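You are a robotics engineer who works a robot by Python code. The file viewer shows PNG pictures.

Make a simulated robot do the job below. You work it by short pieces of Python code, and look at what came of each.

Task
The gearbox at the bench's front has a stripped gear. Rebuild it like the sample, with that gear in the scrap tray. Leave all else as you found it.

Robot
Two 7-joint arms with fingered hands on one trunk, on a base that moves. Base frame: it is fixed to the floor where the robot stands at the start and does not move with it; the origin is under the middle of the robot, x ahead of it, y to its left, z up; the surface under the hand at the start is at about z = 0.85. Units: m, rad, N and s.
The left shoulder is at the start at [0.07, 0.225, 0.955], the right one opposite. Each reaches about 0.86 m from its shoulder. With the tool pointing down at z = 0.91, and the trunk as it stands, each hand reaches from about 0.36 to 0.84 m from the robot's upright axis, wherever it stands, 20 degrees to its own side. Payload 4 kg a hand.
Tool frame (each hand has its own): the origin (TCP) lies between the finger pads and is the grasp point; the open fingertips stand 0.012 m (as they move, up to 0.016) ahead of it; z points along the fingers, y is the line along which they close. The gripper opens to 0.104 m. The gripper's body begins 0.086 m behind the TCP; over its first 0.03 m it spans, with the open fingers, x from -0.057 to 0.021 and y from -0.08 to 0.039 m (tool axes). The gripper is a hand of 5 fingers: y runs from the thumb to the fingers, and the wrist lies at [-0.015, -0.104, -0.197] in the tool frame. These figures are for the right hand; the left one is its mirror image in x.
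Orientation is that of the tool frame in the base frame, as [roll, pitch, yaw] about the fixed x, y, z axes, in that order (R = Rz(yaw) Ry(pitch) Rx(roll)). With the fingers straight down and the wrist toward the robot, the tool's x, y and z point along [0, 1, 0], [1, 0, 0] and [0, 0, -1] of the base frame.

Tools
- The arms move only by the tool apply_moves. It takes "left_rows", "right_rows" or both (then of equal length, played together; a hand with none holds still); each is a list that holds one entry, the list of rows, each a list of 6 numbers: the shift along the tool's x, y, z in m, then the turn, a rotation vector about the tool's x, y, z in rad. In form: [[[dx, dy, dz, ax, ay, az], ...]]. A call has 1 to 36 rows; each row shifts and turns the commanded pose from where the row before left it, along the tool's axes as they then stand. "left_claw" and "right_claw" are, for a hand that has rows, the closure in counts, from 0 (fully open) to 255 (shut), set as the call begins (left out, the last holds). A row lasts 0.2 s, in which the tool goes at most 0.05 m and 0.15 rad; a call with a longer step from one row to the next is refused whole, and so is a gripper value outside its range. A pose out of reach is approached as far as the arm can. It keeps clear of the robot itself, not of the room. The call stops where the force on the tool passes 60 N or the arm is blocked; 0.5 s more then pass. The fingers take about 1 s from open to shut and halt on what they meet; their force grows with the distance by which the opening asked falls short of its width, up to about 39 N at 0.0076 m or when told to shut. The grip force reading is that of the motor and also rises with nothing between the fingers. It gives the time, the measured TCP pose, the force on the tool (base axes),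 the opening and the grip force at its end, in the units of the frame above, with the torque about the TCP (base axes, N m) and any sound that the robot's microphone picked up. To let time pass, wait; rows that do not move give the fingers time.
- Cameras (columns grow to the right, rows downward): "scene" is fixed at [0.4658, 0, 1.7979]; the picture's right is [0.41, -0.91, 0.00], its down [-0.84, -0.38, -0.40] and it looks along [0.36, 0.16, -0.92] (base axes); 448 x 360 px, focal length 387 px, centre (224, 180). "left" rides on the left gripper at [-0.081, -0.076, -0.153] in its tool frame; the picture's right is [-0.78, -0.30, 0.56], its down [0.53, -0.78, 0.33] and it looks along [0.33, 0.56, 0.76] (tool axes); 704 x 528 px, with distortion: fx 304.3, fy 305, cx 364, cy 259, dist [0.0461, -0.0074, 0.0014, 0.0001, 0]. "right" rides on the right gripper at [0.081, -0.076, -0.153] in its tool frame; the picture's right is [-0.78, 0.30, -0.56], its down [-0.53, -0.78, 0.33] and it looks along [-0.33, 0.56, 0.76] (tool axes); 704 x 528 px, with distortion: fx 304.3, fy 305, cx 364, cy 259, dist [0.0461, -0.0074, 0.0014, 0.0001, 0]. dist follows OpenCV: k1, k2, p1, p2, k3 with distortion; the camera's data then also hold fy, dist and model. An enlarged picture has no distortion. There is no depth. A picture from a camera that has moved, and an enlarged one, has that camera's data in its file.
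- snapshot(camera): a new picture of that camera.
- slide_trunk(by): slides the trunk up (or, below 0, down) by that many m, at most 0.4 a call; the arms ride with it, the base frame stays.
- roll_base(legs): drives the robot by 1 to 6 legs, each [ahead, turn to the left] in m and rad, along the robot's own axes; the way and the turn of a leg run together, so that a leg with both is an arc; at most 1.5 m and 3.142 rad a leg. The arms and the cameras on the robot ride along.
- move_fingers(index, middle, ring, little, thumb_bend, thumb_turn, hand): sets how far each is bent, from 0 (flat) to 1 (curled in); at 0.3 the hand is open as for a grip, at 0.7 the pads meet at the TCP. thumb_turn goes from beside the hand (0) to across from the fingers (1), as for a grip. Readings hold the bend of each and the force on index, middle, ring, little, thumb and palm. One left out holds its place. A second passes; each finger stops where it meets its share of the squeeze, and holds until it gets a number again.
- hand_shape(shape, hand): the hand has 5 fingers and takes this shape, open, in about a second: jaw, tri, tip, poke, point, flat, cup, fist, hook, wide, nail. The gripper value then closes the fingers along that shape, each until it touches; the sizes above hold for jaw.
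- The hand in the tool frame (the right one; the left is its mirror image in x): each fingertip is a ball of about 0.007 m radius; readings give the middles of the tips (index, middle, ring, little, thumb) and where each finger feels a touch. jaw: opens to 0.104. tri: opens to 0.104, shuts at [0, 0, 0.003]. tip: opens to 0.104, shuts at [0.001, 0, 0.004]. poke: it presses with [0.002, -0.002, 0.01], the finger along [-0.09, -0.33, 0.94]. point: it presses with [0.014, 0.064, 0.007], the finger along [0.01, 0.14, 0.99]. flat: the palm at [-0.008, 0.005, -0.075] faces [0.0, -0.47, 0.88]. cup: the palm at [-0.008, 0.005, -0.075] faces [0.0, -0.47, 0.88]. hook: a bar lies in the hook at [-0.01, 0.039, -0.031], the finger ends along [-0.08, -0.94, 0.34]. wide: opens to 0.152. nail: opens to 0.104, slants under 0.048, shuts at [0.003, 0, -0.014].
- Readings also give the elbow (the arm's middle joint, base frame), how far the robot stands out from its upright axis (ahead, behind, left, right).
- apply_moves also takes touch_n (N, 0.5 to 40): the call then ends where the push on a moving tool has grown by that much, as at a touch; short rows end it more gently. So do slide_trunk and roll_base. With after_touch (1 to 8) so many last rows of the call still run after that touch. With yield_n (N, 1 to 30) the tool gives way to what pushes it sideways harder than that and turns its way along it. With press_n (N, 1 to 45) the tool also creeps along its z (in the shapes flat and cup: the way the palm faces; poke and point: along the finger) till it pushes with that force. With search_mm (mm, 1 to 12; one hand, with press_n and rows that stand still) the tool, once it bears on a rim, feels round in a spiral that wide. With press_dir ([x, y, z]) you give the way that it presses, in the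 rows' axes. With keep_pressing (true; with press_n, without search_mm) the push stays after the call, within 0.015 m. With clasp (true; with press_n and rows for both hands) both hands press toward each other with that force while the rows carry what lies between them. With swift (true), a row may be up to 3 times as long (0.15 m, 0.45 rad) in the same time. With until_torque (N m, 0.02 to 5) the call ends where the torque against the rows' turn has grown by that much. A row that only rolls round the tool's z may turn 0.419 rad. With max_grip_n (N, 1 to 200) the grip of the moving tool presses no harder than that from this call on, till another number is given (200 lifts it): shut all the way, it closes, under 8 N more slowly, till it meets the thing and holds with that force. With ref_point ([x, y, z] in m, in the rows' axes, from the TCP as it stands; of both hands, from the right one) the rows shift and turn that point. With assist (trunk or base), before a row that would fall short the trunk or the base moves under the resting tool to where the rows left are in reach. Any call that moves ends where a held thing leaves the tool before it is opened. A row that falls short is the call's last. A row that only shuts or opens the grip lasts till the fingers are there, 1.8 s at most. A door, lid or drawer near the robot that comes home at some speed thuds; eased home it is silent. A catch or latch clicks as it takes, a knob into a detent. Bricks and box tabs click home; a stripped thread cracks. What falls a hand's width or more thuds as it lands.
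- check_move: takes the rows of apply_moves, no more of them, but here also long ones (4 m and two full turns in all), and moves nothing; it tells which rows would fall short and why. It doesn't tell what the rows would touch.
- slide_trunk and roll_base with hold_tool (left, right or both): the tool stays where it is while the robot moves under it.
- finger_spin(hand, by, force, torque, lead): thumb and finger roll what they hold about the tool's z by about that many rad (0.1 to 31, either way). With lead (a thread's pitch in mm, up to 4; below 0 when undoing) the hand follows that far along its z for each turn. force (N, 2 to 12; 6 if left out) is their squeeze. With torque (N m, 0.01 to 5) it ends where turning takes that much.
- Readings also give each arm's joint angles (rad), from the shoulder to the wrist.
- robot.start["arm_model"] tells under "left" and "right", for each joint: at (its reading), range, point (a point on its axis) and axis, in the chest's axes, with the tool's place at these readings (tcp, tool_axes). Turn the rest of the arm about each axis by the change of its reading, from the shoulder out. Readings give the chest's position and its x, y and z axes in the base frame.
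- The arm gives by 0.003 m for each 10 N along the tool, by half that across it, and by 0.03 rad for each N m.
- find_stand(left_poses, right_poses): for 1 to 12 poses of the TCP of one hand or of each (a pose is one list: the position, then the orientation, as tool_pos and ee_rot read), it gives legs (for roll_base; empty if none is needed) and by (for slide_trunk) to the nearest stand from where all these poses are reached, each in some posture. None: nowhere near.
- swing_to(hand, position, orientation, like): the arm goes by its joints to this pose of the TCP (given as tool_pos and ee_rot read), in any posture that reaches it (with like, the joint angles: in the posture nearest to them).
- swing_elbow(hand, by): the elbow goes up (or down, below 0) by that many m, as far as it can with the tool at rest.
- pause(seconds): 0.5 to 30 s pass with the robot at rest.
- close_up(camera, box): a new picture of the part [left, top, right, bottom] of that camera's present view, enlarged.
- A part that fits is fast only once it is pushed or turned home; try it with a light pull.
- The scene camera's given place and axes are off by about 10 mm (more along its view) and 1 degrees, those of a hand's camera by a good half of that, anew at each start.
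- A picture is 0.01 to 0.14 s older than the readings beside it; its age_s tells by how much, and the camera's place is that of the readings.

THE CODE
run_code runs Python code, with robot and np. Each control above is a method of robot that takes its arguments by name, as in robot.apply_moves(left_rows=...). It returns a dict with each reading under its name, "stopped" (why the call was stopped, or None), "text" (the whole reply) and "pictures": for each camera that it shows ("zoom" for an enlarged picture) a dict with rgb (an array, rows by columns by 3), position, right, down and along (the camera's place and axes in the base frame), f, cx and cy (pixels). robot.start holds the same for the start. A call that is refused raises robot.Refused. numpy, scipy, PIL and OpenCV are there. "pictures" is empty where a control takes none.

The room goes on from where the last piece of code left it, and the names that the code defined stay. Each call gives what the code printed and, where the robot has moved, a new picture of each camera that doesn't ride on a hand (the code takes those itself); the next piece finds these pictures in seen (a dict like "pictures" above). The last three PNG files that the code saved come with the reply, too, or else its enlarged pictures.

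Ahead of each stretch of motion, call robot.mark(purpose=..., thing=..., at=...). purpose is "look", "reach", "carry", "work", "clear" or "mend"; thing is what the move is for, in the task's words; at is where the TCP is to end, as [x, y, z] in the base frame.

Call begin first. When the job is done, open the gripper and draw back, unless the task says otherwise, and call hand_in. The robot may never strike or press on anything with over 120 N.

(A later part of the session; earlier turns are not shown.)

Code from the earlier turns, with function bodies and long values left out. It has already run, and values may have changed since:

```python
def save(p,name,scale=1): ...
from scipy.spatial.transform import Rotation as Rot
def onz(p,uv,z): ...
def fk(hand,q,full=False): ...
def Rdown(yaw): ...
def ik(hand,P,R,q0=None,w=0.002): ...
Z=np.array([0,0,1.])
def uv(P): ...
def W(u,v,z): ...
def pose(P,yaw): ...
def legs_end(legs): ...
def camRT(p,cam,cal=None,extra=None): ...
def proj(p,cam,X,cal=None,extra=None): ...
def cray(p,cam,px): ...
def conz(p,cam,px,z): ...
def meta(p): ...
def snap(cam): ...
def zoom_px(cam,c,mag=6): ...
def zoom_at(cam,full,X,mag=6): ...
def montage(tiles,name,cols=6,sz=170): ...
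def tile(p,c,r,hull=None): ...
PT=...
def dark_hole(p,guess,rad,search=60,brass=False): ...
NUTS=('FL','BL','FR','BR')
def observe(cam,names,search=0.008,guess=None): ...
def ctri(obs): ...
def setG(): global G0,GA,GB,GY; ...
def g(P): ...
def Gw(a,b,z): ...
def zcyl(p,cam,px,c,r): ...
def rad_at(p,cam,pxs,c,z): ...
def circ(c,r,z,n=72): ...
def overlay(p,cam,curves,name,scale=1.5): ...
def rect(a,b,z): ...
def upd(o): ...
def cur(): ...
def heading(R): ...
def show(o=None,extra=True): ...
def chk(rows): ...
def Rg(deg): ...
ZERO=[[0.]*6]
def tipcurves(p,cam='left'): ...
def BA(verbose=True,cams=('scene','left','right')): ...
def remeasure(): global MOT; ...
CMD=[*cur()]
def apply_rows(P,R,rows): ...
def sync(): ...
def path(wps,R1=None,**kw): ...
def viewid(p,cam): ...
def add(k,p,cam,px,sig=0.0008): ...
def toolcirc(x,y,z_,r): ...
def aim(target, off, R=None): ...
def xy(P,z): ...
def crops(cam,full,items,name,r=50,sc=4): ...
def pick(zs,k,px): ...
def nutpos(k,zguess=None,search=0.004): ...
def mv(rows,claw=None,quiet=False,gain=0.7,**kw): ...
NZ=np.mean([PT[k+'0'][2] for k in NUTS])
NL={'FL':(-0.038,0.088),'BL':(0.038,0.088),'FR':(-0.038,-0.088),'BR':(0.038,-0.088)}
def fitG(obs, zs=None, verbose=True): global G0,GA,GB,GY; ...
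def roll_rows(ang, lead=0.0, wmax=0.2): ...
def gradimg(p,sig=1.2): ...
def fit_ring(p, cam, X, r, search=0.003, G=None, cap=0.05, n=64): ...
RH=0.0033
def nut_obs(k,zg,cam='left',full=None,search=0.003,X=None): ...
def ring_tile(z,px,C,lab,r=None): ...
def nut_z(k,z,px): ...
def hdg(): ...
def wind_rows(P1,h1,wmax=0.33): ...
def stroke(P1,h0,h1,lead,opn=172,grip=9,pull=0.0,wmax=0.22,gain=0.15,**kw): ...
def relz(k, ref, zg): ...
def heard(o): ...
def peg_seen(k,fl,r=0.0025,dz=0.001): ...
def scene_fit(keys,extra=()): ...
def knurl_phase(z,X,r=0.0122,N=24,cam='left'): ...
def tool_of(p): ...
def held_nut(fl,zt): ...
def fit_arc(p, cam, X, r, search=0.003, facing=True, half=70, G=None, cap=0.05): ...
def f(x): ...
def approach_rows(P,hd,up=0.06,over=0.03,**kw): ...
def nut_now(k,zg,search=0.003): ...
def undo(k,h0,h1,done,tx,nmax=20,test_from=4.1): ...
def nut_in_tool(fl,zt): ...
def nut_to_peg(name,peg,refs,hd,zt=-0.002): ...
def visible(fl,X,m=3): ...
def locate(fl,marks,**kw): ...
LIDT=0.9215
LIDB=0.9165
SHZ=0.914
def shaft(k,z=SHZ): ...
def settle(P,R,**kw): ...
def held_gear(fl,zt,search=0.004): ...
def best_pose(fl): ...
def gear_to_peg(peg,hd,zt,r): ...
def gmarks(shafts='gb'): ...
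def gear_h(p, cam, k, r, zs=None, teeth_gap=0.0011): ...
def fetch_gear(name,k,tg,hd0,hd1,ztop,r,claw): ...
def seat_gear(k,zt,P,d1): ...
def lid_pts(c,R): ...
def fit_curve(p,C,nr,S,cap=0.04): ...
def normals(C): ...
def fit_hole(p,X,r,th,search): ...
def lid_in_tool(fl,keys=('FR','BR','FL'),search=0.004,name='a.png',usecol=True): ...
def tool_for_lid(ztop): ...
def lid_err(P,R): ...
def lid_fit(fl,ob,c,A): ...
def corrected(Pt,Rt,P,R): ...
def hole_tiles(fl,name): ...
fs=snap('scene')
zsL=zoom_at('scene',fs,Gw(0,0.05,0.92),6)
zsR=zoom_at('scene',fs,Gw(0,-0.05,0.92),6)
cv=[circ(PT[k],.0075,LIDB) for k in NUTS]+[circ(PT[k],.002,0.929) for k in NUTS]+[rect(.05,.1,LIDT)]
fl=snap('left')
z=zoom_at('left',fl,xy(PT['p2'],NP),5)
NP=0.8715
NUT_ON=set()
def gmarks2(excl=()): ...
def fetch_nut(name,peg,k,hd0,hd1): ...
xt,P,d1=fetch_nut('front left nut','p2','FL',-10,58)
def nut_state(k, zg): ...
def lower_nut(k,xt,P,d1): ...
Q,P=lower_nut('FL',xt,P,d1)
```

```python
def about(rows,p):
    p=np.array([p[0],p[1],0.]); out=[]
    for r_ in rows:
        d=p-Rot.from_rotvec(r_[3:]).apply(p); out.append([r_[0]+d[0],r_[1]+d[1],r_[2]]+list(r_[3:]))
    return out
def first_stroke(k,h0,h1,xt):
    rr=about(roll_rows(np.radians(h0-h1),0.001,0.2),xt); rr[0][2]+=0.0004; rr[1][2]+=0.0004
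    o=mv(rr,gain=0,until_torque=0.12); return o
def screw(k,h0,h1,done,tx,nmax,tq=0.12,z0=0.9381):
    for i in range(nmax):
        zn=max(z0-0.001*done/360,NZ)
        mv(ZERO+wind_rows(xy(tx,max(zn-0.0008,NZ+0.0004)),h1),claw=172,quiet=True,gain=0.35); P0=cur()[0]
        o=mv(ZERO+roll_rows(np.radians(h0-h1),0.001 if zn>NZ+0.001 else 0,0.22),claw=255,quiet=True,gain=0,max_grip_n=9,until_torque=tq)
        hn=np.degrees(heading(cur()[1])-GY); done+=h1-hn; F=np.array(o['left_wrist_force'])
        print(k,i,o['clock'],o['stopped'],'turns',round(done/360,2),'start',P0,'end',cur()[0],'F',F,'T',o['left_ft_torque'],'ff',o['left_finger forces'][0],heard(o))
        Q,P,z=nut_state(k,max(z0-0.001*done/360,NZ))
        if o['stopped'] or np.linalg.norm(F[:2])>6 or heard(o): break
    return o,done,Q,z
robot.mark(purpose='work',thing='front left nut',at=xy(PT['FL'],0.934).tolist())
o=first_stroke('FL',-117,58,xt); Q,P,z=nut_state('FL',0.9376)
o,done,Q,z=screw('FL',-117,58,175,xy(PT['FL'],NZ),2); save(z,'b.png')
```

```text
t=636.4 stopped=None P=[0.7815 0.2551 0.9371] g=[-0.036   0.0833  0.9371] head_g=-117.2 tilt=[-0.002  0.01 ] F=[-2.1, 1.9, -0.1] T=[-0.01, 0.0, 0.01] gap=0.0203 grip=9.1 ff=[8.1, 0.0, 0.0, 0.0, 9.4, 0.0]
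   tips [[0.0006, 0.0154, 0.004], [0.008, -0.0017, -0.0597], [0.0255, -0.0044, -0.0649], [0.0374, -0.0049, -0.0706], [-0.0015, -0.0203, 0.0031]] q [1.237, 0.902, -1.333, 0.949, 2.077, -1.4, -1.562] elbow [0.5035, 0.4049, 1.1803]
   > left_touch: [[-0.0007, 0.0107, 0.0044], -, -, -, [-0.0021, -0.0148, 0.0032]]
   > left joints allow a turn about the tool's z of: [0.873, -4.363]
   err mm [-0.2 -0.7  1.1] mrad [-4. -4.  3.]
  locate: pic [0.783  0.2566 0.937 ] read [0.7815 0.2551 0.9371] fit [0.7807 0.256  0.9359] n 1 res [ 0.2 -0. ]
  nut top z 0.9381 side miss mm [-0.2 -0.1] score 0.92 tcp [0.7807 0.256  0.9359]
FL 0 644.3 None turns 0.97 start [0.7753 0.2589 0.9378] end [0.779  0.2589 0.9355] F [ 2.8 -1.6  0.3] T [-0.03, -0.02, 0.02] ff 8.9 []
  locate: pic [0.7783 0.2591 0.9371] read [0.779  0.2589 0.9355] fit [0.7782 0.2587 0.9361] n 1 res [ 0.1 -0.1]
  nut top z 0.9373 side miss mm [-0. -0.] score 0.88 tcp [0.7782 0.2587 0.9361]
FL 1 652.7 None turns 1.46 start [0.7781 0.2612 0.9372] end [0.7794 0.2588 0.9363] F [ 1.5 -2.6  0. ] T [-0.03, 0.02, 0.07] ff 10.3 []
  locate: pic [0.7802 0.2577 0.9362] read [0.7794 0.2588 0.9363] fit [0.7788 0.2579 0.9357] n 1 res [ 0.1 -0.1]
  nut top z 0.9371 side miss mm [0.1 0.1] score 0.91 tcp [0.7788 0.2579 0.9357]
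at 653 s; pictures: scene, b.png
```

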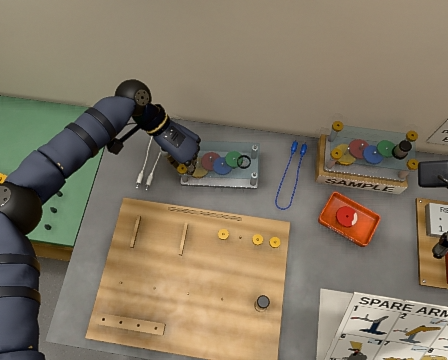

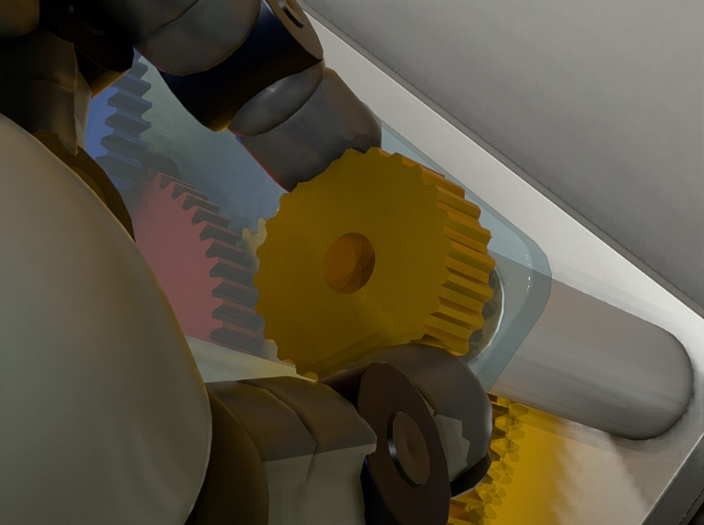

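```python
o,done,Q,z=screw('FL',-117,58,done,xy(PT['FL'],NZ),8); save(z,'b.png'); show()
```

```text
FL 0 661.0 None turns 1.95 start [0.7795 0.2576 0.9381] end [0.7782 0.2586 0.9366] F [-1.3  1.   0.1] T [0.03, 0.0, 0.03] ff 7.6 []
  locate: pic [0.7784 0.2596 0.9358] read [0.7782 0.2586 0.9366] fit [0.778  0.258  0.9363] n 1 res [-0.  -0.1]
  nut top z 0.9367 side miss mm [-0. -0.] score 0.88 tcp [0.778  0.258  0.9363]
FL 1 669.0 None turns 2.43 start [0.7768 0.259  0.9369] end [0.7786 0.2587 0.9369] F [ 2.9  3.  -0.2] T [-0.01, 0.0, 0.03] ff 7.8 []
  locate: pic [0.781  0.2592 0.9362] read [0.7786 0.2587 0.9369] fit [0.7782 0.2589 0.9354] n 1 res [ 0.2 -0.1]
  nut top z 0.9362 side miss mm [-0.3 -0.2] score 0.91 tcp [0.7782 0.2589 0.9354]
FL 2 677.2 None turns 2.92 start [0.7783 0.2589 0.9382] end [0.7779 0.2585 0.9363] F [2.5 0.7 0.7] T [0.03, -0.02, 0.05] ff 6.2 []
  locate: pic [0.7803 0.2588 0.9366] read [0.7779 0.2585 0.9363] fit [0.7791 0.2587 0.9365] n 0 res []
  nut top z 0.9380 side miss mm [1.  0.8] score 0.90 tcp [0.7791 0.2587 0.9365]
FL 3 685.0 None turns 3.41 start [0.7774 0.2583 0.9362] end [0.7785 0.2586 0.9358] F [ 1.9  2.8 -0.3] T [0.04, -0.01, 0.01] ff 6.3 []
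  locate: pic [0.7794 0.2599 0.935 ] read [0.7785 0.2586 0.9358] fit [0.7776 0.259  0.9346] n 1 res [ 0.2 -0.1]
  nut top z 0.9352 side miss mm [-0.3 -0.2] score 0.96 tcp [0.7776 0.259  0.9346]
FL 4 692.6 None turns 3.89 start [0.7771 0.258  0.9343] end [0.7789 0.2576 0.9352] F [ 2.9 -0.6  0.5] T [0.01, 0.01, -0.01] ff 4.0 []
  locate: pic [0.7777 0.2582 0.9347] read [0.7789 0.2576 0.9352] fit [0.7774 0.2583 0.934 ] n 1 res [0.2 0. ]
  nut top z 0.9345 side miss mm [-0.2 -0.1] score 0.87 tcp [0.7774 0.2583 0.934 ]
FL 5 700.8 None turns 4.38 start [0.777  0.2584 0.9349] end [0.777  0.2585 0.9358] F [-2.7 -0.8  0.4] T [-0.02, 0.01, 0.08] ff 8.5 []
  locate: pic [0.7782 0.258  0.9351] read [0.777  0.2585 0.9358] fit [0.776  0.2581 0.9344] n 1 res [ 0.2 -0.1]
  nut top z 0.9342 side miss mm [-0.2 -0.2] score 0.95 tcp [0.776  0.2581 0.9344]
FL 6 707.5 stopped in row 7 (left hand): the torque grew by the amount asked; the commanded pose is now the measured one turns 4.54 start [0.7763 0.2584 0.9365] end [0.7784 0.257  0.9354] F [ 0.9 -2.   0.4] T [0.0, 0.0, 0.12] ff 8.0 []
  locate: pic [0.7784 0.2582 0.9347] read [0.7784 0.257  0.9354] fit [0.7781 0.2574 0.9334] n 6 res [-2.3 -2.7  2.5 -2.   0.1  1.6 -0.5  1.9 -0.3  3.2  1.3 -0.7]
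  nut top z 0.9331 side miss mm [-0.1  0. ] score 0.99 tcp [0.7781 0.2574 0.9334]
t=707.5 stopped=stopped in row 7 (left hand): the torque grew by the amount asked; the commanded pose is now the measured one P=[0.7784 0.257  0.9354] g=[-0.0382  0.0862  0.9354] head_g=0.0 tilt=[ 0.001 -0.   ] F=[0.9, -2.0, 0.4] T=[0.0, 0.0, 0.12] gap=0.0207 grip=8.9 ff=[8.0, 0.0, 0.0, 0.0, 9.0, 0.0]
   tips [[-0.0007, 0.0173, 0.0039], [0.0087, -0.0027, -0.0581], [0.0248, -0.004, -0.0656], [0.036, -0.0053, -0.071], [-0.0029, -0.0176, 0.0026]] q [1.223, 1.1, -1.485, 1.765, 0.719, -1.218, 1.414] elbow [0.4601, 0.4479, 1.1945]
   > left_touch: [[-0.0001, 0.0133, 0.0044], -, -, -, [-0.0019, -0.0139, 0.0028]]
   > left joints allow a turn about the tool's z of: [3.491, -2.269]
   > stopped in row 7 (left hand): the torque grew by the amount asked; the commanded pose is now the measured one
at 708 s; pictures: scene, b.png
```

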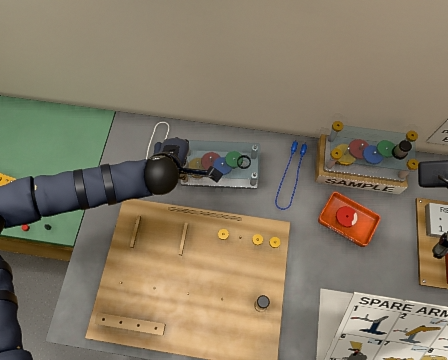

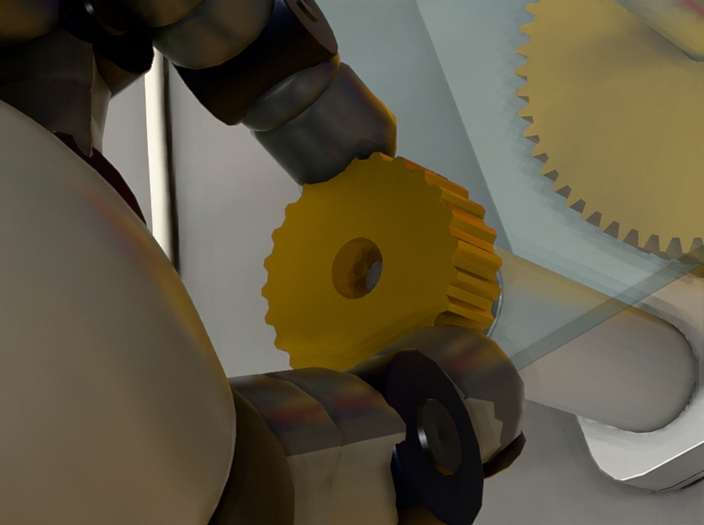

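```python
def next_nut(prev,name,peg,k,hd0,hd1):
    robot.mark(purpose='clear',thing=prev,at=(CMD[0]+Z*0.03).tolist())
    mv(ZERO,claw=160,quiet=True,gain=0.3)
    robot.mark(purpose='reach',thing=name,at=xy(PT[peg],NP).tolist())
    rows=approach_rows(xy(PT[peg],0.9),hd0,up=0.04,over=0.06,w=0.145); c=robot.check_move(left_rows=[rows])['text']; assert 'every row' in c,c
    mv(rows,gain=0.5,quiet=True)
    fs=snap('scene'); ob=[]
    for kk in NUTS:
        X=xy(PT[kk],NZ if kk in NUT_ON else LIDB); z=zoom_at('scene',fs,X); px,sc,C=fit_ring(z,'scene',X,RH if kk in NUT_ON else 0.0075,0.004)
        print('  scene',kk,np.round((conz(z,'scene',px,X[2])-X)[:2]*1000,1),round(sc,2))
        if sc>0.85: ob.append((z,'scene',(*NL[kk],X[2]),px))
    if len(ob)>=3: fitG(ob)
    return fetch_nut(name,peg,k,hd0,hd1)
NUT_ON.add('FL')
xt,P,d1=next_nut('front left nut','back right nut','p4','BR',-20,32)
```

```text
scene FL [-0.1 -0. ] 1.0
  scene BL [0.3 0.2] 0.96
  scene FR [ 0.1 -0.3] 0.99
  scene BR [0.2 0.2] 0.94
G [0.8457 0.1908] 21.56 moved mm [ 0.1 -0. ] deg 0.03 res [ 0.09 -0.12  0.09  0.24 -0.27 -0.16  0.1   0.06]
nut seen [0.0002 0.0005 0.    ] 0.9996706257714072
t=715.0 stopped=None P=[ 0.7208 -0.0131  0.8716] g=[-0.1911 -0.1438  0.8716] head_g=-20.0 tilt=[-0.004 -0.003] F=[2.2, 0.5, 0.2] T=[0.01, -0.02, -0.01] gap=0.0211 grip=8.7 ff=[8.9, 0.0, 0.0, 0.1, 7.0, 0.1]
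   tips [[-0.0003, 0.0171, 0.0041], [0.0078, -0.004, -0.0557], [0.0253, -0.0074, -0.0638], [0.0359, -0.0072, -0.0674], [0.0003, -0.0187, 0.0034]] q [1.148, 0.532, -1.592, 1.721, 0.511, -1.346, 1.567] elbow [0.545, 0.2977, 1.1298]
   > left_mean force: [1.02, 0.33, 0.01]
   > left_touch: [[-0.0003, 0.0127, 0.0044], -, -, -, [-0.0003, -0.0136, 0.002]]
   > left joints allow a turn about the tool's z of: [1.047, -2.094]
   err mm [0.8 0.1 0.6] mrad [-2. -2. -1.]
zt 1.1940300670088e-05
t=719.2 stopped=None P=[0.912  0.1236 0.954 ] g=[ 0.037  -0.0869  0.954 ] head_g=31.7 tilt=[-0.  0.] F=[0.4, -0.1, -0.3] T=[-0.03, -0.03, 0.0] gap=0.0205 grip=8.7 ff=[8.0, 0.0, 0.0, 0.0, 8.1, 0.0]
   tips [[-0.0003, 0.0171, 0.0041], [0.0082, -0.002, -0.0596], [0.0242, -0.0054, -0.0644], [0.0375, -0.005, -0.0709], [0.0003, -0.0187, 0.0034]] q [1.332, 0.291, -1.368, 0.761, 0.67, -1.504, 1.611] elbow [0.5746, 0.2156, 1.1782]
   > left_touch: [[-0.0017, 0.0122, 0.0043], -, -, -, [-0.0006, -0.0125, 0.0031]]
   > left joints allow a turn about the tool's z of: [2.094, -0.175]
   err mm [-1.4  0.7  1. ] mrad [1. 0. 6.]
in tool [-0.0024 -0.0006 -0.0005] 0.7369178114037128
  locate: pic [0.9119 0.1247 0.9529] read [0.912  0.1236 0.954 ] fit [0.9119 0.1245 0.9536] n 1 res [-0. -0.]
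shift vis [-0.0001  0.0003 -0.0131] shift kin [-0.0001  0.0006 -0.013 ]
at 719 s; pictures: scene, c.png, b.png
```

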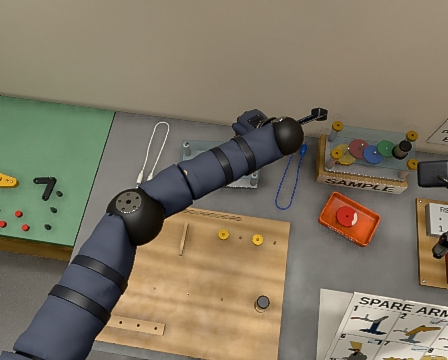

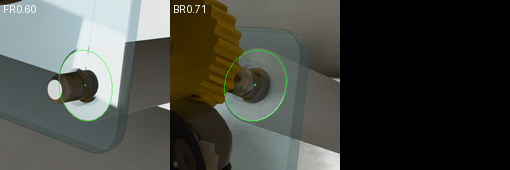

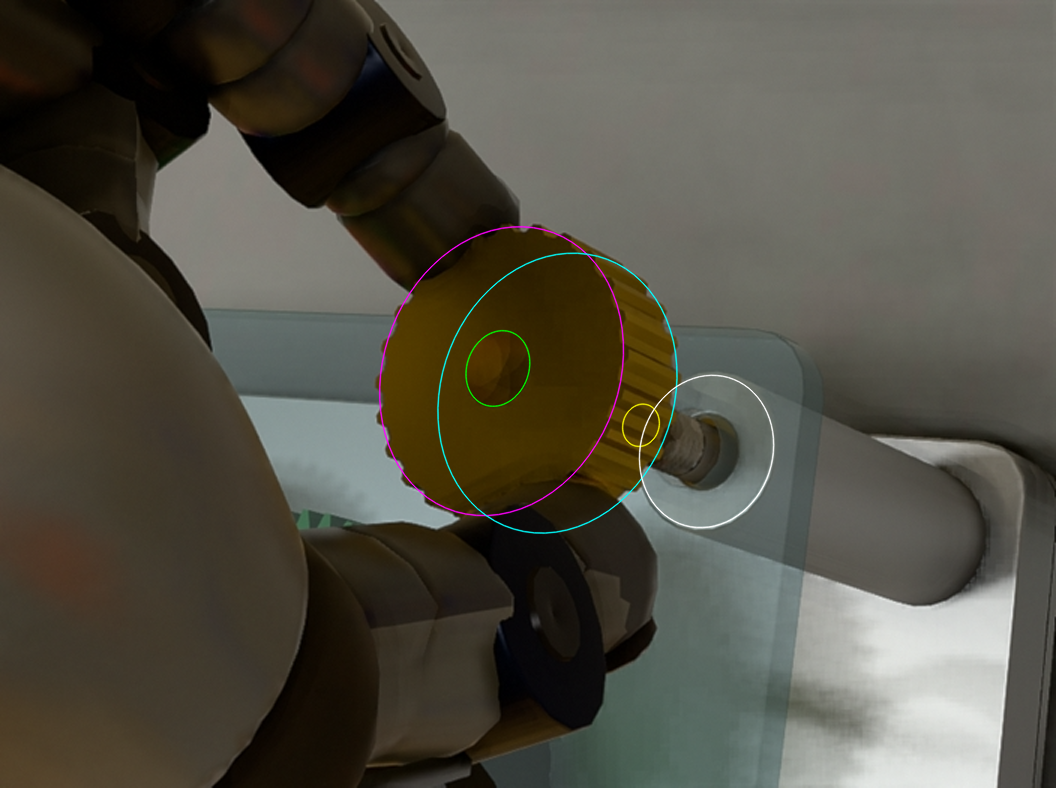

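```python
print(xt,P,d1,NUT_ON)
show()
```

```text
[-0.0024 -0.0006 -0.0005] [0.9119 0.1245 0.9536] [-0.0001  0.0003 -0.0131] {'FL'}
t=719.2 stopped=None P=[0.912  0.1236 0.954 ] g=[ 0.037  -0.0869  0.954 ] head_g=31.7 tilt=[-0.  0.] F=[0.4, -0.1, -0.3] T=[-0.03, -0.03, 0.0] gap=0.0205 grip=8.7 ff=[8.0, 0.0, 0.0, 0.0, 8.1, 0.0]
   tips [[-0.0003, 0.0171, 0.0041], [0.0082, -0.002, -0.0596], [0.0242, -0.0054, -0.0644], [0.0375, -0.005, -0.0709], [0.0003, -0.0187, 0.0034]] q [1.332, 0.291, -1.368, 0.761, 0.67, -1.504, 1.611] elbow [0.5746, 0.2156, 1.1782]
   > left_touch: [[-0.0017, 0.0122, 0.0043], -, -, -, [-0.0006, -0.0125, 0.0031]]
   > left joints allow a turn about the tool's z of: [2.094, -0.175]
at 719 s; pictures: none, as the robot has not moved
```

```python
robot.mark(purpose='carry',thing='back right nut',at=xy(PT['BR'],0.938).tolist())
Q,P=lower_nut('BR',xt,P,d1)
```

```text
t=721.2 stopped=stopped in row 8 (left hand): the force on the tool changed by as much as was asked; the commanded pose now lies on the row's line, as far along as the tool got P=[0.9129 0.1247 0.9387] g=[ 0.0382 -0.0862  0.9387] head_g=31.7 tilt=[-0.001 -0.   ] F=[-0.1, 0.7, 0.0] T=[0.02, -0.01, -0.03] gap=0.0204 grip=8.8 ff=[8.1, 0.0, 0.1, 0.0, 8.6, 0.0]
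   tips [[-0.0003, 0.0171, 0.0041], [0.0082, -0.002, -0.0596], [0.0242, -0.0054, -0.0644], [0.0375, -0.005, -0.0709], [0.0003, -0.0187, 0.0034]] q [1.309, 0.279, -1.368, 0.733, 0.658, -1.475, 1.616] elbow [0.5771, 0.2116, 1.172]
   > left_touch: [[-0.0009, 0.0122, 0.0037], -, -, -, [0.0004, -0.0132, 0.0032]]
   > left joints allow a turn about the tool's z of: [2.094, -0.175]
   > stopped in row 8 (left hand): the force on the tool changed by as much as was asked; the commanded pose now lies on the row's line, as far along as the tool got
   err mm [0.3 1.1 3.8] mrad [ 0. -1.  3.]
  locate: pic [0.912  0.1244 0.9374] read [0.9129 0.1247 0.9387] fit [0.9124 0.1248 0.9382] n 1 res [-0. -0.]
  nut top z 0.9387 side miss mm [0.2 0. ] score 0.81 tcp [0.9124 0.1248 0.9382]
at 721 s; pictures: scene, b.png
```

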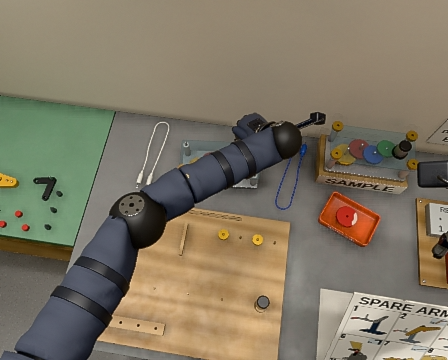

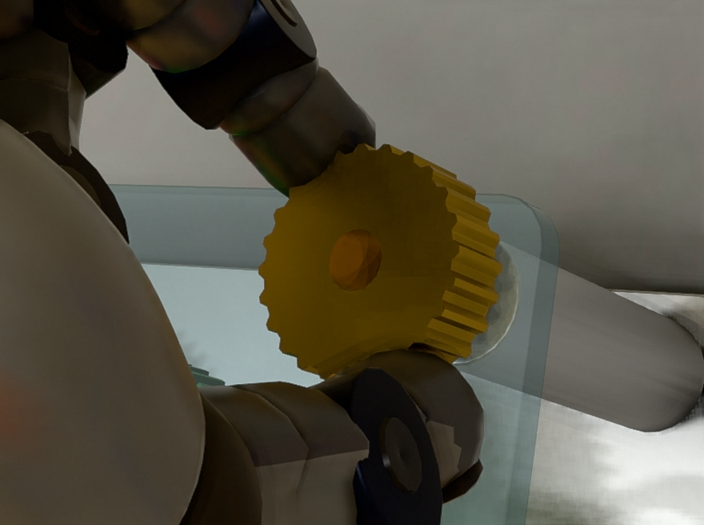

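```python
robot.mark(purpose='work',thing='back right nut',at=xy(PT['BR'],NZ).tolist())
o=first_stroke('BR',-73,32,xt)
Q,P,z=nut_state('BR',0.938)
if not o['stopped']:
    o,done,Q,z=screw('BR',-73,32,105,xy(PT['BR'],NZ),4)
save(z,'b.png')
```

```text
t=723.9 stopped=None P=[0.9153 0.1235 0.9373] g=[ 0.04   -0.0882  0.9373] head_g=-73.4 tilt=[-0.009 -0.002] F=[2.0, 1.8, 1.9] T=[-0.02, 0.0, 0.04] gap=0.0204 grip=9.2 ff=[8.5, 0.0, 0.0, 0.0, 8.6, 0.0]
   tips [[0.0007, 0.0159, 0.0042], [0.0082, -0.002, -0.0596], [0.0242, -0.0054, -0.0644], [0.0375, -0.005, -0.0709], [-0.001, -0.0184, 0.0028]] q [1.244, 0.497, -1.148, 0.653, 1.63, -0.988, -0.766] elbow [0.5594, 0.284, 1.1655]
   > left_touch: [[-0.0012, 0.0119, 0.0041], -, -, -, [-0.0014, -0.0145, 0.0033]]
   > left joints allow a turn about the tool's z of: [0.175, -2.094]
   err mm [-1.4 -0.3 -0.3] mrad [-7. -4.  1.]
  locate: pic [0.9165 0.1243 0.9369] read [0.9153 0.1235 0.9373] fit [0.9157 0.1237 0.9371] n 3 res [-2.8 -0.4  1.9 -0.3  0.2  0.7]
  nut top z 0.9376 side miss mm [-0. -0.] score 0.99 tcp [0.9157 0.1237 0.9371]
BR 0 730.6 None turns 0.58 start [0.9131 0.1217 0.9369] end [0.9139 0.1226 0.9371] F [ 2.5  0.5 -0.3] T [-0.01, -0.01, 0.05] ff 9.1 []
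  locate: pic [0.9148 0.1246 0.936 ] read [0.9139 0.1226 0.9371] fit [0.9138 0.1233 0.9354] n 4 res [-1.4 -0.7  0.6  0.1 -1.7  1.1  4.9 -0.5]
  nut top z 0.9372 side miss mm [0.  0.1] score 0.98 tcp [0.9138 0.1233 0.9354]
BR 1 736.9 None turns 0.88 start [0.9139 0.1229 0.9362] end [0.9141 0.1229 0.9362] F [1.5 0.7 0.3] T [-0.02, 0.03, 0.04] ff 8.5 []
  locate: pic [0.9148 0.1249 0.936 ] read [0.9141 0.1229 0.9362] fit [0.9139 0.1237 0.9354] n 4 res [-1.1 -0.5 -0.4  0.1 -0.7  0.8  5.5 -0.5]
  nut top z 0.9371 side miss mm [0.  0.2] score 0.98 tcp [0.9139 0.1237 0.9354]
BR 2 743.5 None turns 1.17 start [0.9136 0.1217 0.937 ] end [0.9138 0.1216 0.9358] F [-0.1 -1.9 -0.3] T [0.0, -0.05, 0.0] ff 8.5 []
  locate: pic [0.9151 0.1238 0.936 ] read [0.9138 0.1216 0.9358] fit [0.9138 0.1234 0.9357] n 3 res [-1.1 -0.2  0.7 -0.2  0.3  0.4]
  nut top z 0.9370 side miss mm [0.  0.2] score 0.98 tcp [0.9138 0.1234 0.9357]
BR 3 750.9 None turns 1.46 start [0.9141 0.1215 0.9368] end [0.9139 0.1214 0.9366] F [ 0.7 -1.4  0.3] T [0.03, -0.02, 0.02] ff 10.0 []
  locate: pic [0.9152 0.1227 0.9374] read [0.9139 0.1214 0.9366] fit [0.9132 0.1232 0.9363] n 3 res [-1.2 -0.1  0.5  0.1  0.6  0.2]
  nut top z 0.9366 side miss mm [0.  0.1] score 0.99 tcp [0.9132 0.1232 0.9363]
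at 751 s; pictures: scene, b.png
```

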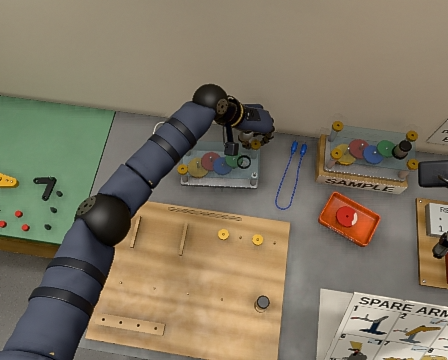

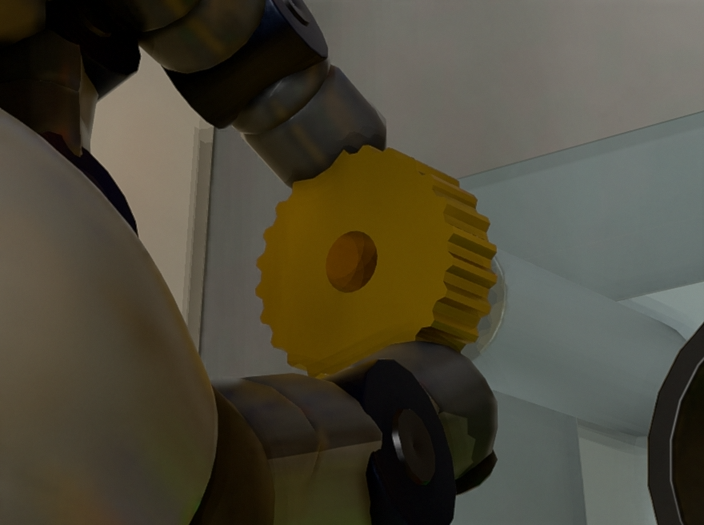

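```python
o,done,Q,z=screw('BR',-73,32,done,xy(PT['BR'],NZ),14)
save(z,'b.png')
```

```text
BR 0 757.3 None turns 1.75 start [0.9121 0.1239 0.9384] end [0.915  0.1226 0.9379] F [ 3.7 -0.7  1.2] T [-0.04, -0.05, 0.01] ff 9.9 []
  locate: pic [0.9154 0.1244 0.9354] read [0.915  0.1226 0.9379] fit [0.914  0.1246 0.936 ] n 3 res [-2.1 -0.2  0.6  0.1  1.   0.2]
  nut top z 0.9363 side miss mm [0. 0.] score 0.99 tcp [0.914  0.1246 0.936 ]
BR 1 763.5 None turns 2.04 start [0.9127 0.1239 0.9377] end [0.9153 0.123  0.9363] F [ 6.3  0.1 -0.2] T [-0.02, -0.03, 0.05] ff 10.3 []
  locate: pic [0.914  0.1248 0.9359] read [0.9153 0.123  0.9363] fit [0.9136 0.1238 0.9349] n 4 res [-1.1  0.1 -1.9 -0.3  0.6  0.4  2.6 -0.2]
  nut top z 0.9358 side miss mm [0.  0.2] score 0.99 tcp [0.9136 0.1238 0.9349]
at 764 s; pictures: scene, b.png
```

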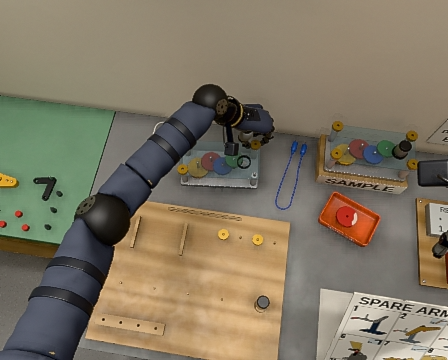

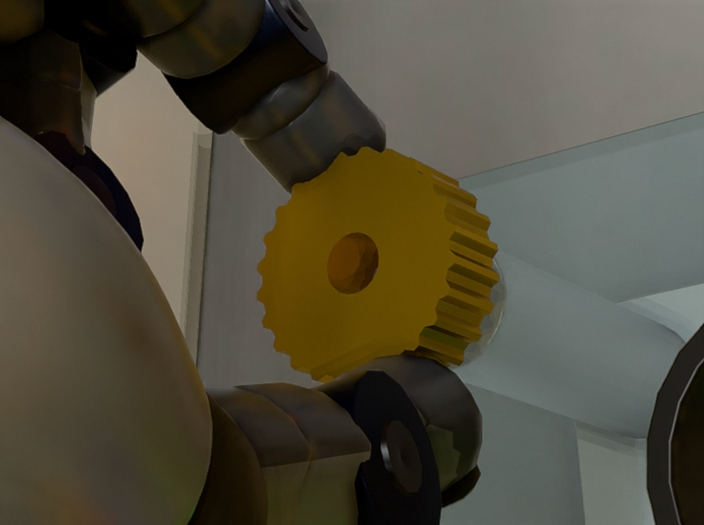

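```python
print(CMD[0],cur()[0],PT['BR'])
show()
```

```text
[0.9131 0.1233 0.936 ] [0.9153 0.123  0.9363] [0.9134 0.1229 0.934 ]
t=763.5 stopped=None P=[0.9153 0.123  0.9363] g=[ 0.0398 -0.0887  0.9363] head_g=-72.9 tilt=[-0.003 -0.002] F=[6.3, 0.1, -0.2] T=[-0.02, -0.03, 0.05] gap=0.0184 grip=8.7 ff=[10.3, 0.1, 0.0, 0.0, 7.5, 0.0]
   tips [[0.0007, 0.0172, 0.0048], [0.0079, -0.0021, -0.0579], [0.0245, -0.005, -0.0652], [0.0366, -0.006, -0.0709], [0.0026, -0.0175, 0.0023]] q [1.147, 0.463, -0.841, 0.693, 1.351, -1.077, -0.74] elbow [0.5544, 0.2803, 1.1393]
   > left_touch: [[0.0, 0.013, 0.0042], -, -, -, [0.0013, -0.0132, 0.0032]]
   > left joints allow a turn about the tool's z of: [0.175, -2.094]
at 764 s; pictures: none, as the robot has not moved
```

```python
o,done,Q,z=screw('BR',-73,32,done,xy(PT['BR'],NZ)+np.array([0.0005,-0.0003,0]),12)
save(z,'b.png')
```

```text
BR 0 770.6 None turns 2.33 start [0.9134 0.1239 0.9341] end [0.9151 0.1228 0.9353] F [ 2.3 -0.3  1. ] T [0.02, -0.03, 0.05] ff 9.6 []
  locate: pic [0.9158 0.125  0.9345] read [0.9151 0.1228 0.9353] fit [0.9142 0.1234 0.9341] n 3 res [-2.3 -0.3  0.7  0.1  1.   0.2]
  nut top z 0.9359 side miss mm [0.  0.1] score 0.98 tcp [0.9142 0.1234 0.9341]
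BR 1 777.1 None turns 2.63 start [0.9124 0.1226 0.9363] end [0.9133 0.1231 0.9356] F [ 0.6 -0.5 -0.4] T [0.0, 0.01, 0.03] ff 3.1 []
  locate: pic [0.915  0.1245 0.9356] read [0.9133 0.1231 0.9356] fit [0.914  0.1236 0.9355] n 4 res [-1.1 -0.4 -0.5 -0.1 -0.7  0.9  5.7 -0.4]
  nut top z 0.9353 side miss mm [0.  0.2] score 0.99 tcp [0.914  0.1236 0.9355]
BR 2 783.9 None turns 2.92 start [0.9158 0.1228 0.9358] end [0.9153 0.123  0.9354] F [-3.8 -1.1  0.8] T [-0.01, 0.0, 0.03] ff 7.0 []
  locate: pic [0.9147 0.1237 0.9353] read [0.9153 0.123  0.9354] fit [0.914  0.1227 0.9346] n 3 res [-1.9 -0.3  0.8  0.2  0.8  0.1]
  nut top z 0.9353 side miss mm [0. 0.] score 0.99 tcp [0.914  0.1227 0.9346]
BR 3 790.5 None turns 3.21 start [0.9161 0.1229 0.936 ] end [0.9132 0.1222 0.9346] F [-2.4 -1.5  0. ] T [0.0, 0.01, 0.0] ff 8.2 []
  locate: pic [0.9143 0.1219 0.9351] read [0.9132 0.1222 0.9346] fit [0.9127 0.1219 0.9344] n 3 res [-1.1 -0.2  0.4  0.1  0.7  0.1]
  nut top z 0.9349 side miss mm [0.  0.1] score 0.99 tcp [0.9127 0.1219 0.9344]
BR 4 796.6 None turns 3.5 start [0.9125 0.1222 0.9351] end [0.9127 0.1221 0.9338] F [-0.5  2.2  0.1] T [0.0, 0.0, 0.02] ff 7.5 []
  locate: pic [0.9149 0.1242 0.9342] read [0.9127 0.1221 0.9338] fit [0.9137 0.1231 0.9338] n 3 res [-1.4 -0.3  0.5  0.1  0.7  0.1]
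  nut top z 0.9347 side miss mm [0.  0.1] score 0.99 tcp [0.9137 0.1231 0.9338]
BR 5 802.9 None turns 3.79 start [0.912  0.1203 0.9363] end [0.9142 0.1223 0.9359] F [-0.9  2.7  0. ] T [0.01, 0.0, 0.04] ff 6.7 []
  locate: pic [0.9139 0.1246 0.9341] read [0.9142 0.1223 0.9359] fit [0.9132 0.1234 0.9344] n 4 res [-0.9 -0.3 -0.4 -0.  -0.8  0.4  5.1 -0.2]
  nut top z 0.9343 side miss mm [0.  0.2] score 0.99 tcp [0.9132 0.1234 0.9344]
BR 6 809.6 None turns 4.09 start [0.9144 0.1242 0.9351] end [0.9144 0.1221 0.9343] F [-2.3 -2.4 -0.7] T [-0.01, 0.05, 0.03] ff 8.7 []
  locate: pic [0.9158 0.1237 0.9332] read [0.9144 0.1221 0.9343] fit [0.9141 0.1231 0.934 ] n 3 res [-1.1 -0.5  0.6  0.2  0.4  0.2]
  nut top z 0.9341 side miss mm [0. 0.] score 1.00 tcp [0.9141 0.1231 0.934 ]
BR 7 817.6 stopped in row 11 (left hand): the torque grew by the amount asked; the commanded pose is now the measured one turns 4.35 start [0.9147 0.1218 0.9348] end [0.9106 0.1161 0.9338] F [-6.7 -3.7  0.5] T [0.01, 0.05, 0.07] ff 4.8 []
  locate: pic [0.911  0.1171 0.9339] read [0.9106 0.1161 0.9338] fit [0.9105 0.1169 0.9337] n 3 res [-3.7 -0.5  1.  -0.5  1.   1. ]
  nut top z 0.9335 side miss mm [-0.   0.1] score 1.00 tcp [0.9105 0.1169 0.9337]
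at 818 s; pictures: scene, b.png
```

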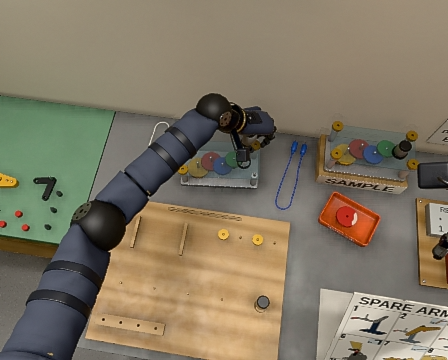

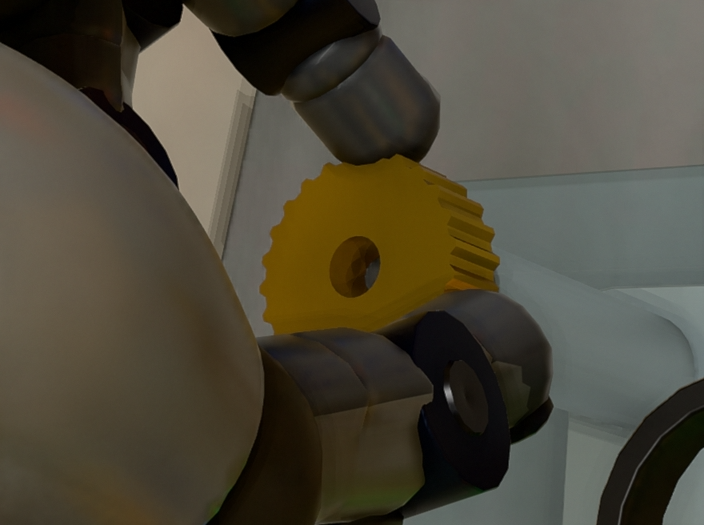

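```python
NUT_ON.add('BR')
xt,P,d1=next_nut('back right nut','back left nut','p1','BL',-10,55)
```

```text
scene FL [-0.1  0.1] 1.0
  scene BL [0.4 0.2] 0.95
  scene FR [-0.6 -0.3] 0.99
  scene BR [-0.3 -0.2] 1.0
G [0.8455 0.1907] 21.37 moved mm [-0.2 -0.1] deg -0.19 res [ 0.02 -0.19  0.1   0.29 -0.16 -0.21  0.04  0.14]
nut seen [0.    0.001 0.   ] 0.9999946628820411
t=826.1 stopped=None P=[0.6861 0.1098 0.8708] g=[-0.178  -0.0173  0.8708] head_g=-10.2 tilt=[-0.002  0.001] F=[-0.3, -0.2, 0.3] T=[-0.04, 0.01, 0.0] gap=0.0213 grip=4.3 ff=[3.6, 0.1, 0.0, 0.0, 3.9, 0.0]
   tips [[-0.0006, 0.0181, 0.0031], [0.008, -0.0029, -0.0553], [0.0247, -0.0074, -0.0621], [0.0359, -0.0072, -0.068], [0.0001, -0.0184, 0.0026]] q [0.564, 0.737, -0.93, 1.977, 0.26, -1.525, 1.306] elbow [0.4342, 0.3767, 1.0425]
   > left_mean force: [-0.33, 0.13, 0.04]
   > left_touch: [[-0.0012, 0.0134, 0.0036], -, -, -, [-0.0004, -0.0141, 0.003]]
   > left joints allow a turn about the tool's z of: [4.189, -0.698]
   err mm [-0.5  1.1  0.6] mrad [ 1. -1.  2.]
zt -0.00035172392013771425
t=830.5 stopped=None P=[0.8487 0.2872 0.9535] g=[0.0381 0.0887 0.9535] head_g=55.2 tilt=[0.001 0.002] F=[0.2, 0.1, -0.4] T=[-0.01, 0.0, -0.01] gap=0.0203 grip=3.7 ff=[4.0, 0.0, 0.0, 0.1, 4.1, 0.0]
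   tips [[-0.0001, 0.0184, 0.0044], [0.0081, -0.0032, -0.0583], [0.0253, -0.0044, -0.0649], [0.0374, -0.0048, -0.0699], [0.0001, -0.0184, 0.0026]] q [0.97, 0.538, -0.682, 1.121, 0.201, -1.862, 1.618] elbow [0.5259, 0.3094, 1.1027]
   > left_touch: [[-0.0003, 0.0126, 0.0039], -, -, -, [-0.0015, -0.013, 0.0033]]
   > left joints allow a turn about the tool's z of: [2.793, -0.698]
   err mm [-0.2  0.7  0.9] mrad [-1.  2. -4.]
in tool [-0.0031  0.0003 -0.0009] 0.8560550352684942
  locate: pic [0.8493 0.2875 0.9525] read [0.8487 0.2872 0.9535] fit [0.8481 0.2874 0.9521] n 6 res [ 0.1 -2.5 -2.6 -0.2  0.1 -0.9  0.6  0.1 -1.1  2.6  2.7  1.2]
shift vis [-0.0022 -0.0004 -0.012 ] shift kin [-0.0031 -0.0004 -0.0129]
at 830 s; pictures: scene, c.png, b.png
```

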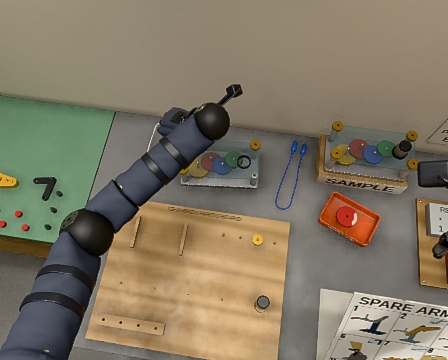

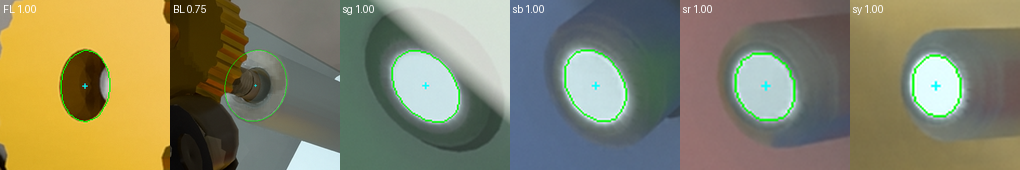

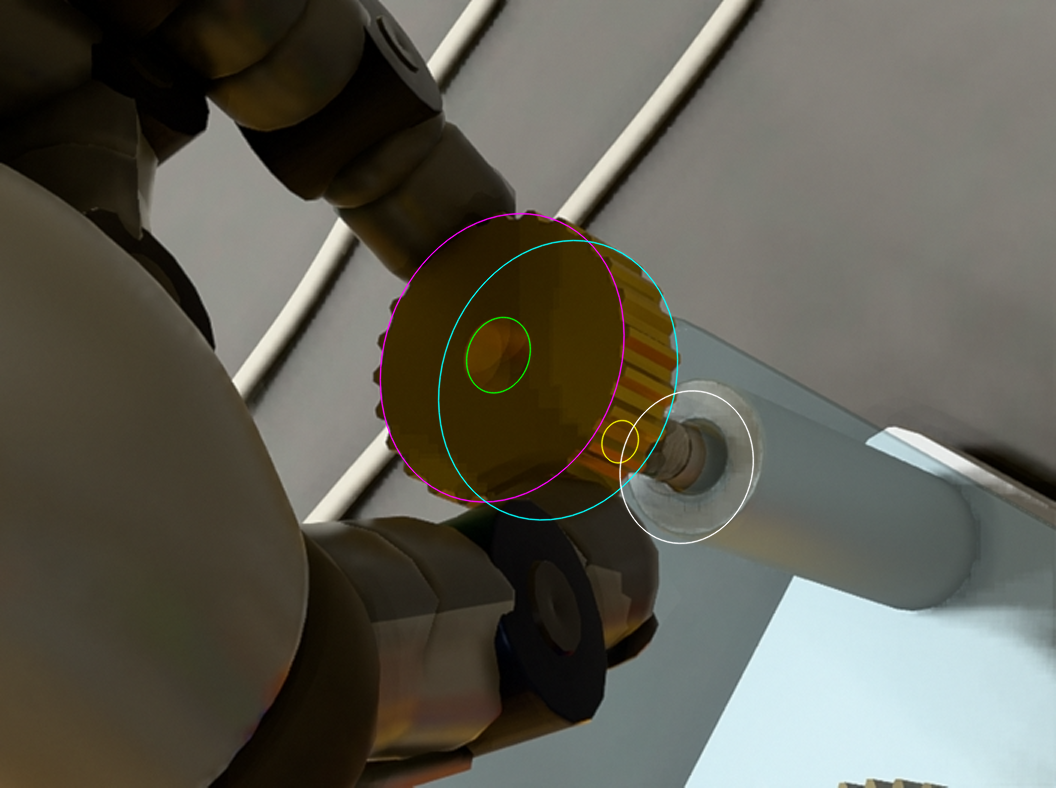

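```python
Q,P=lower_nut('BL',xt,P,d1)
```

```text
t=832.5 stopped=stopped in row 8 (left hand): the force on the tool changed by as much as was asked; the commanded pose now lies on the row's line, as far along as the tool got P=[0.8467 0.2868 0.9375] g=[0.0361 0.089  0.9375] head_g=55.1 tilt=[ 0.001 -0.   ] F=[-0.9, 0.3, 0.4] T=[0.02, 0.01, -0.02] gap=0.0201 grip=4.2 ff=[3.9, 0.1, 0.0, 0.1, 3.9, 0.0]
   tips [[-0.0001, 0.0184, 0.0044], [0.0073, -0.0038, -0.0565], [0.0252, -0.0055, -0.0625], [0.0369, -0.006, -0.0686], [0.0001, -0.0184, 0.0026]] q [0.944, 0.532, -0.681, 1.112, 0.194, -1.836, 1.632] elbow [0.5253, 0.31, 1.0938]
   > left_touch: [[-0.0013, 0.0128, 0.0042], -, -, -, [0.0001, -0.0128, 0.0025]]
   > left joints allow a turn about the tool's z of: [2.793, -0.698]
   > stopped in row 8 (left hand): the force on the tool changed by as much as was asked; the commanded pose now lies on the row's line, as far along as the tool got
   err mm [0.2 0.3 2. ] mrad [-0. -1. -0.]
  locate: pic [0.8465 0.2874 0.9363] read [0.8467 0.2868 0.9375] fit [0.8459 0.2872 0.9365] n 5 res [-0.3 -3.6  0.2 -0.2  0.1 -0.1 -2.   2.3  1.9  0.5]
  nut top z 0.9380 side miss mm [-0.4 -0.2] score 0.82 tcp [0.8459 0.2872 0.9365]
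at 833 s; pictures: scene, b.png
```

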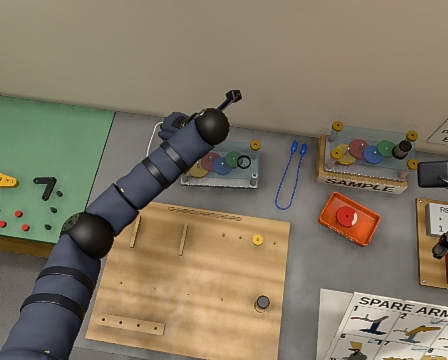

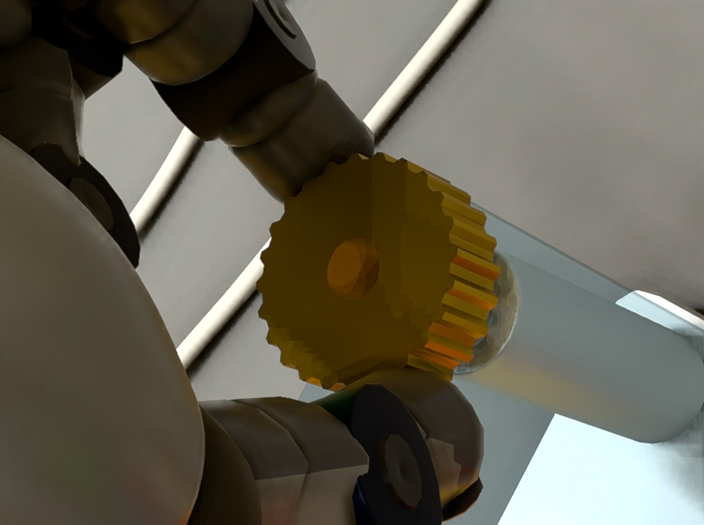

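```python
robot.mark(purpose='work',thing='back left nut',at=xy(PT['BL'],NZ).tolist())
o=first_stroke('BL',-88,55,xt)
Q,P,z=nut_state('BL',0.938)
if not o['stopped']:
    o,done,Q,z=screw('BL',-88,55,143,xy(PT['BL'],NZ),4)
save(z,'b.png')
```

```text
t=835.8 stopped=None P=[0.853  0.2881 0.9361] g=[0.0424 0.0879 0.9361] head_g=-88.0 tilt=[-0.001 -0.002] F=[-0.4, -1.5, 0.4] T=[-0.05, -0.02, 0.07] gap=0.0187 grip=3.8 ff=[4.5, 0.0, 0.1, 0.0, 3.4, 0.1]
   tips [[0.0, 0.0188, 0.006], [0.0073, -0.0038, -0.0565], [0.0246, -0.0046, -0.0638], [0.0367, -0.0066, -0.0691], [-0.0014, -0.0188, 0.0035]] q [1.031, 0.733, -0.642, 0.728, 1.515, -1.372, -1.239] elbow [0.516, 0.3628, 1.1373]
   > left_touch: [[-0.0013, 0.0126, 0.0051], -, -, -, [-0.002, -0.0122, 0.003]]
   > left joints allow a turn about the tool's z of: [0.175, -3.142]
   err mm [ 0.6  0.3 -0.2] mrad [-2.  2.  2.]
  locate: pic [0.8539 0.2888 0.937 ] read [0.853  0.2881 0.9361] fit [0.8523 0.2885 0.9366] n 7 res [-2.1  1.  -1.  -0.8  0.4 -0.4 -6.7 -4.3  1.   2.2  4.8  0.4  1.9 -0.4]
  nut top z 0.9374 side miss mm [0. 0.] score 0.98 tcp [0.8523 0.2885 0.9366]
BL 0 842.9 None turns 0.8 start [0.8503 0.2867 0.9375] end [0.8497 0.2857 0.9374] F [-1.5 -1.5 -0.5] T [0.0, 0.05, 0.04] ff 8.5 []
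  locate: pic [0.8504 0.2868 0.937 ] read [0.8497 0.2857 0.9374] fit [0.8491 0.2869 0.937 ] n 7 res [-2.3  1.1 -1.2 -0.7  0.1 -0.3 -6.4 -4.6  2.9  2.3  4.6  0.5  1.5 -0.6]
  nut top z 0.9371 side miss mm [0.  0.1] score 0.88 tcp [0.8491 0.2869 0.937 ]
BL 1 850.1 None turns 1.19 start [0.8496 0.2875 0.9378] end [0.8488 0.2854 0.937 ] F [ 2.  -1.9  0.2] T [-0.02, -0.06, 0.04] ff 9.9 []
  locate: pic [0.8483 0.2862 0.9362] read [0.8488 0.2854 0.937 ] fit [0.8482 0.2865 0.9369] n 7 res [-1.4  0.5 -1.9 -1.2  0.5  0.1 -6.3 -4.4  2.6  2.3  6.   0.3  0.7  0.1]
  nut top z 0.9371 side miss mm [0.1 0.1] score 0.87 tcp [0.8482 0.2865 0.9369]
BL 2 857.1 None turns 1.59 start [0.8485 0.2867 0.9367] end [0.8488 0.2857 0.9374] F [ 1.4  0.4 -0.1] T [-0.01, 0.01, 0.01] ff 7.5 []
  locate: pic [0.8496 0.2874 0.9357] read [0.8488 0.2857 0.9374] fit [0.8478 0.2869 0.9363] n 7 res [-1.9  0.4 -1.5 -1.   0.2 -0.  -6.8 -3.8  2.3  2.8  4.8  0.3  1.5  0. ]
  nut top z 0.9366 side miss mm [0.1 0.1] score 0.87 tcp [0.8478 0.2869 0.9363]
BL 3 864.5 None turns 1.99 start [0.8488 0.2862 0.9374] end [0.8475 0.2852 0.9371] F [ 0.5  0.1 -0.4] T [-0.05, 0.03, 0.03] ff 8.2 []
  locate: pic [0.8499 0.2876 0.9351] read [0.8475 0.2852 0.9371] fit [0.8482 0.2867 0.9357] n 7 res [-1.1  0.6 -1.8 -0.6  0.4 -0.1 -6.  -4.6  3.4  2.6  5.1  0.6  0.4 -0.5]
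  nut top z 0.9363 side miss mm [0.1 0.2] score 0.87 tcp [0.8482 0.2867 0.9357]
at 864 s; pictures: scene, b.png
```

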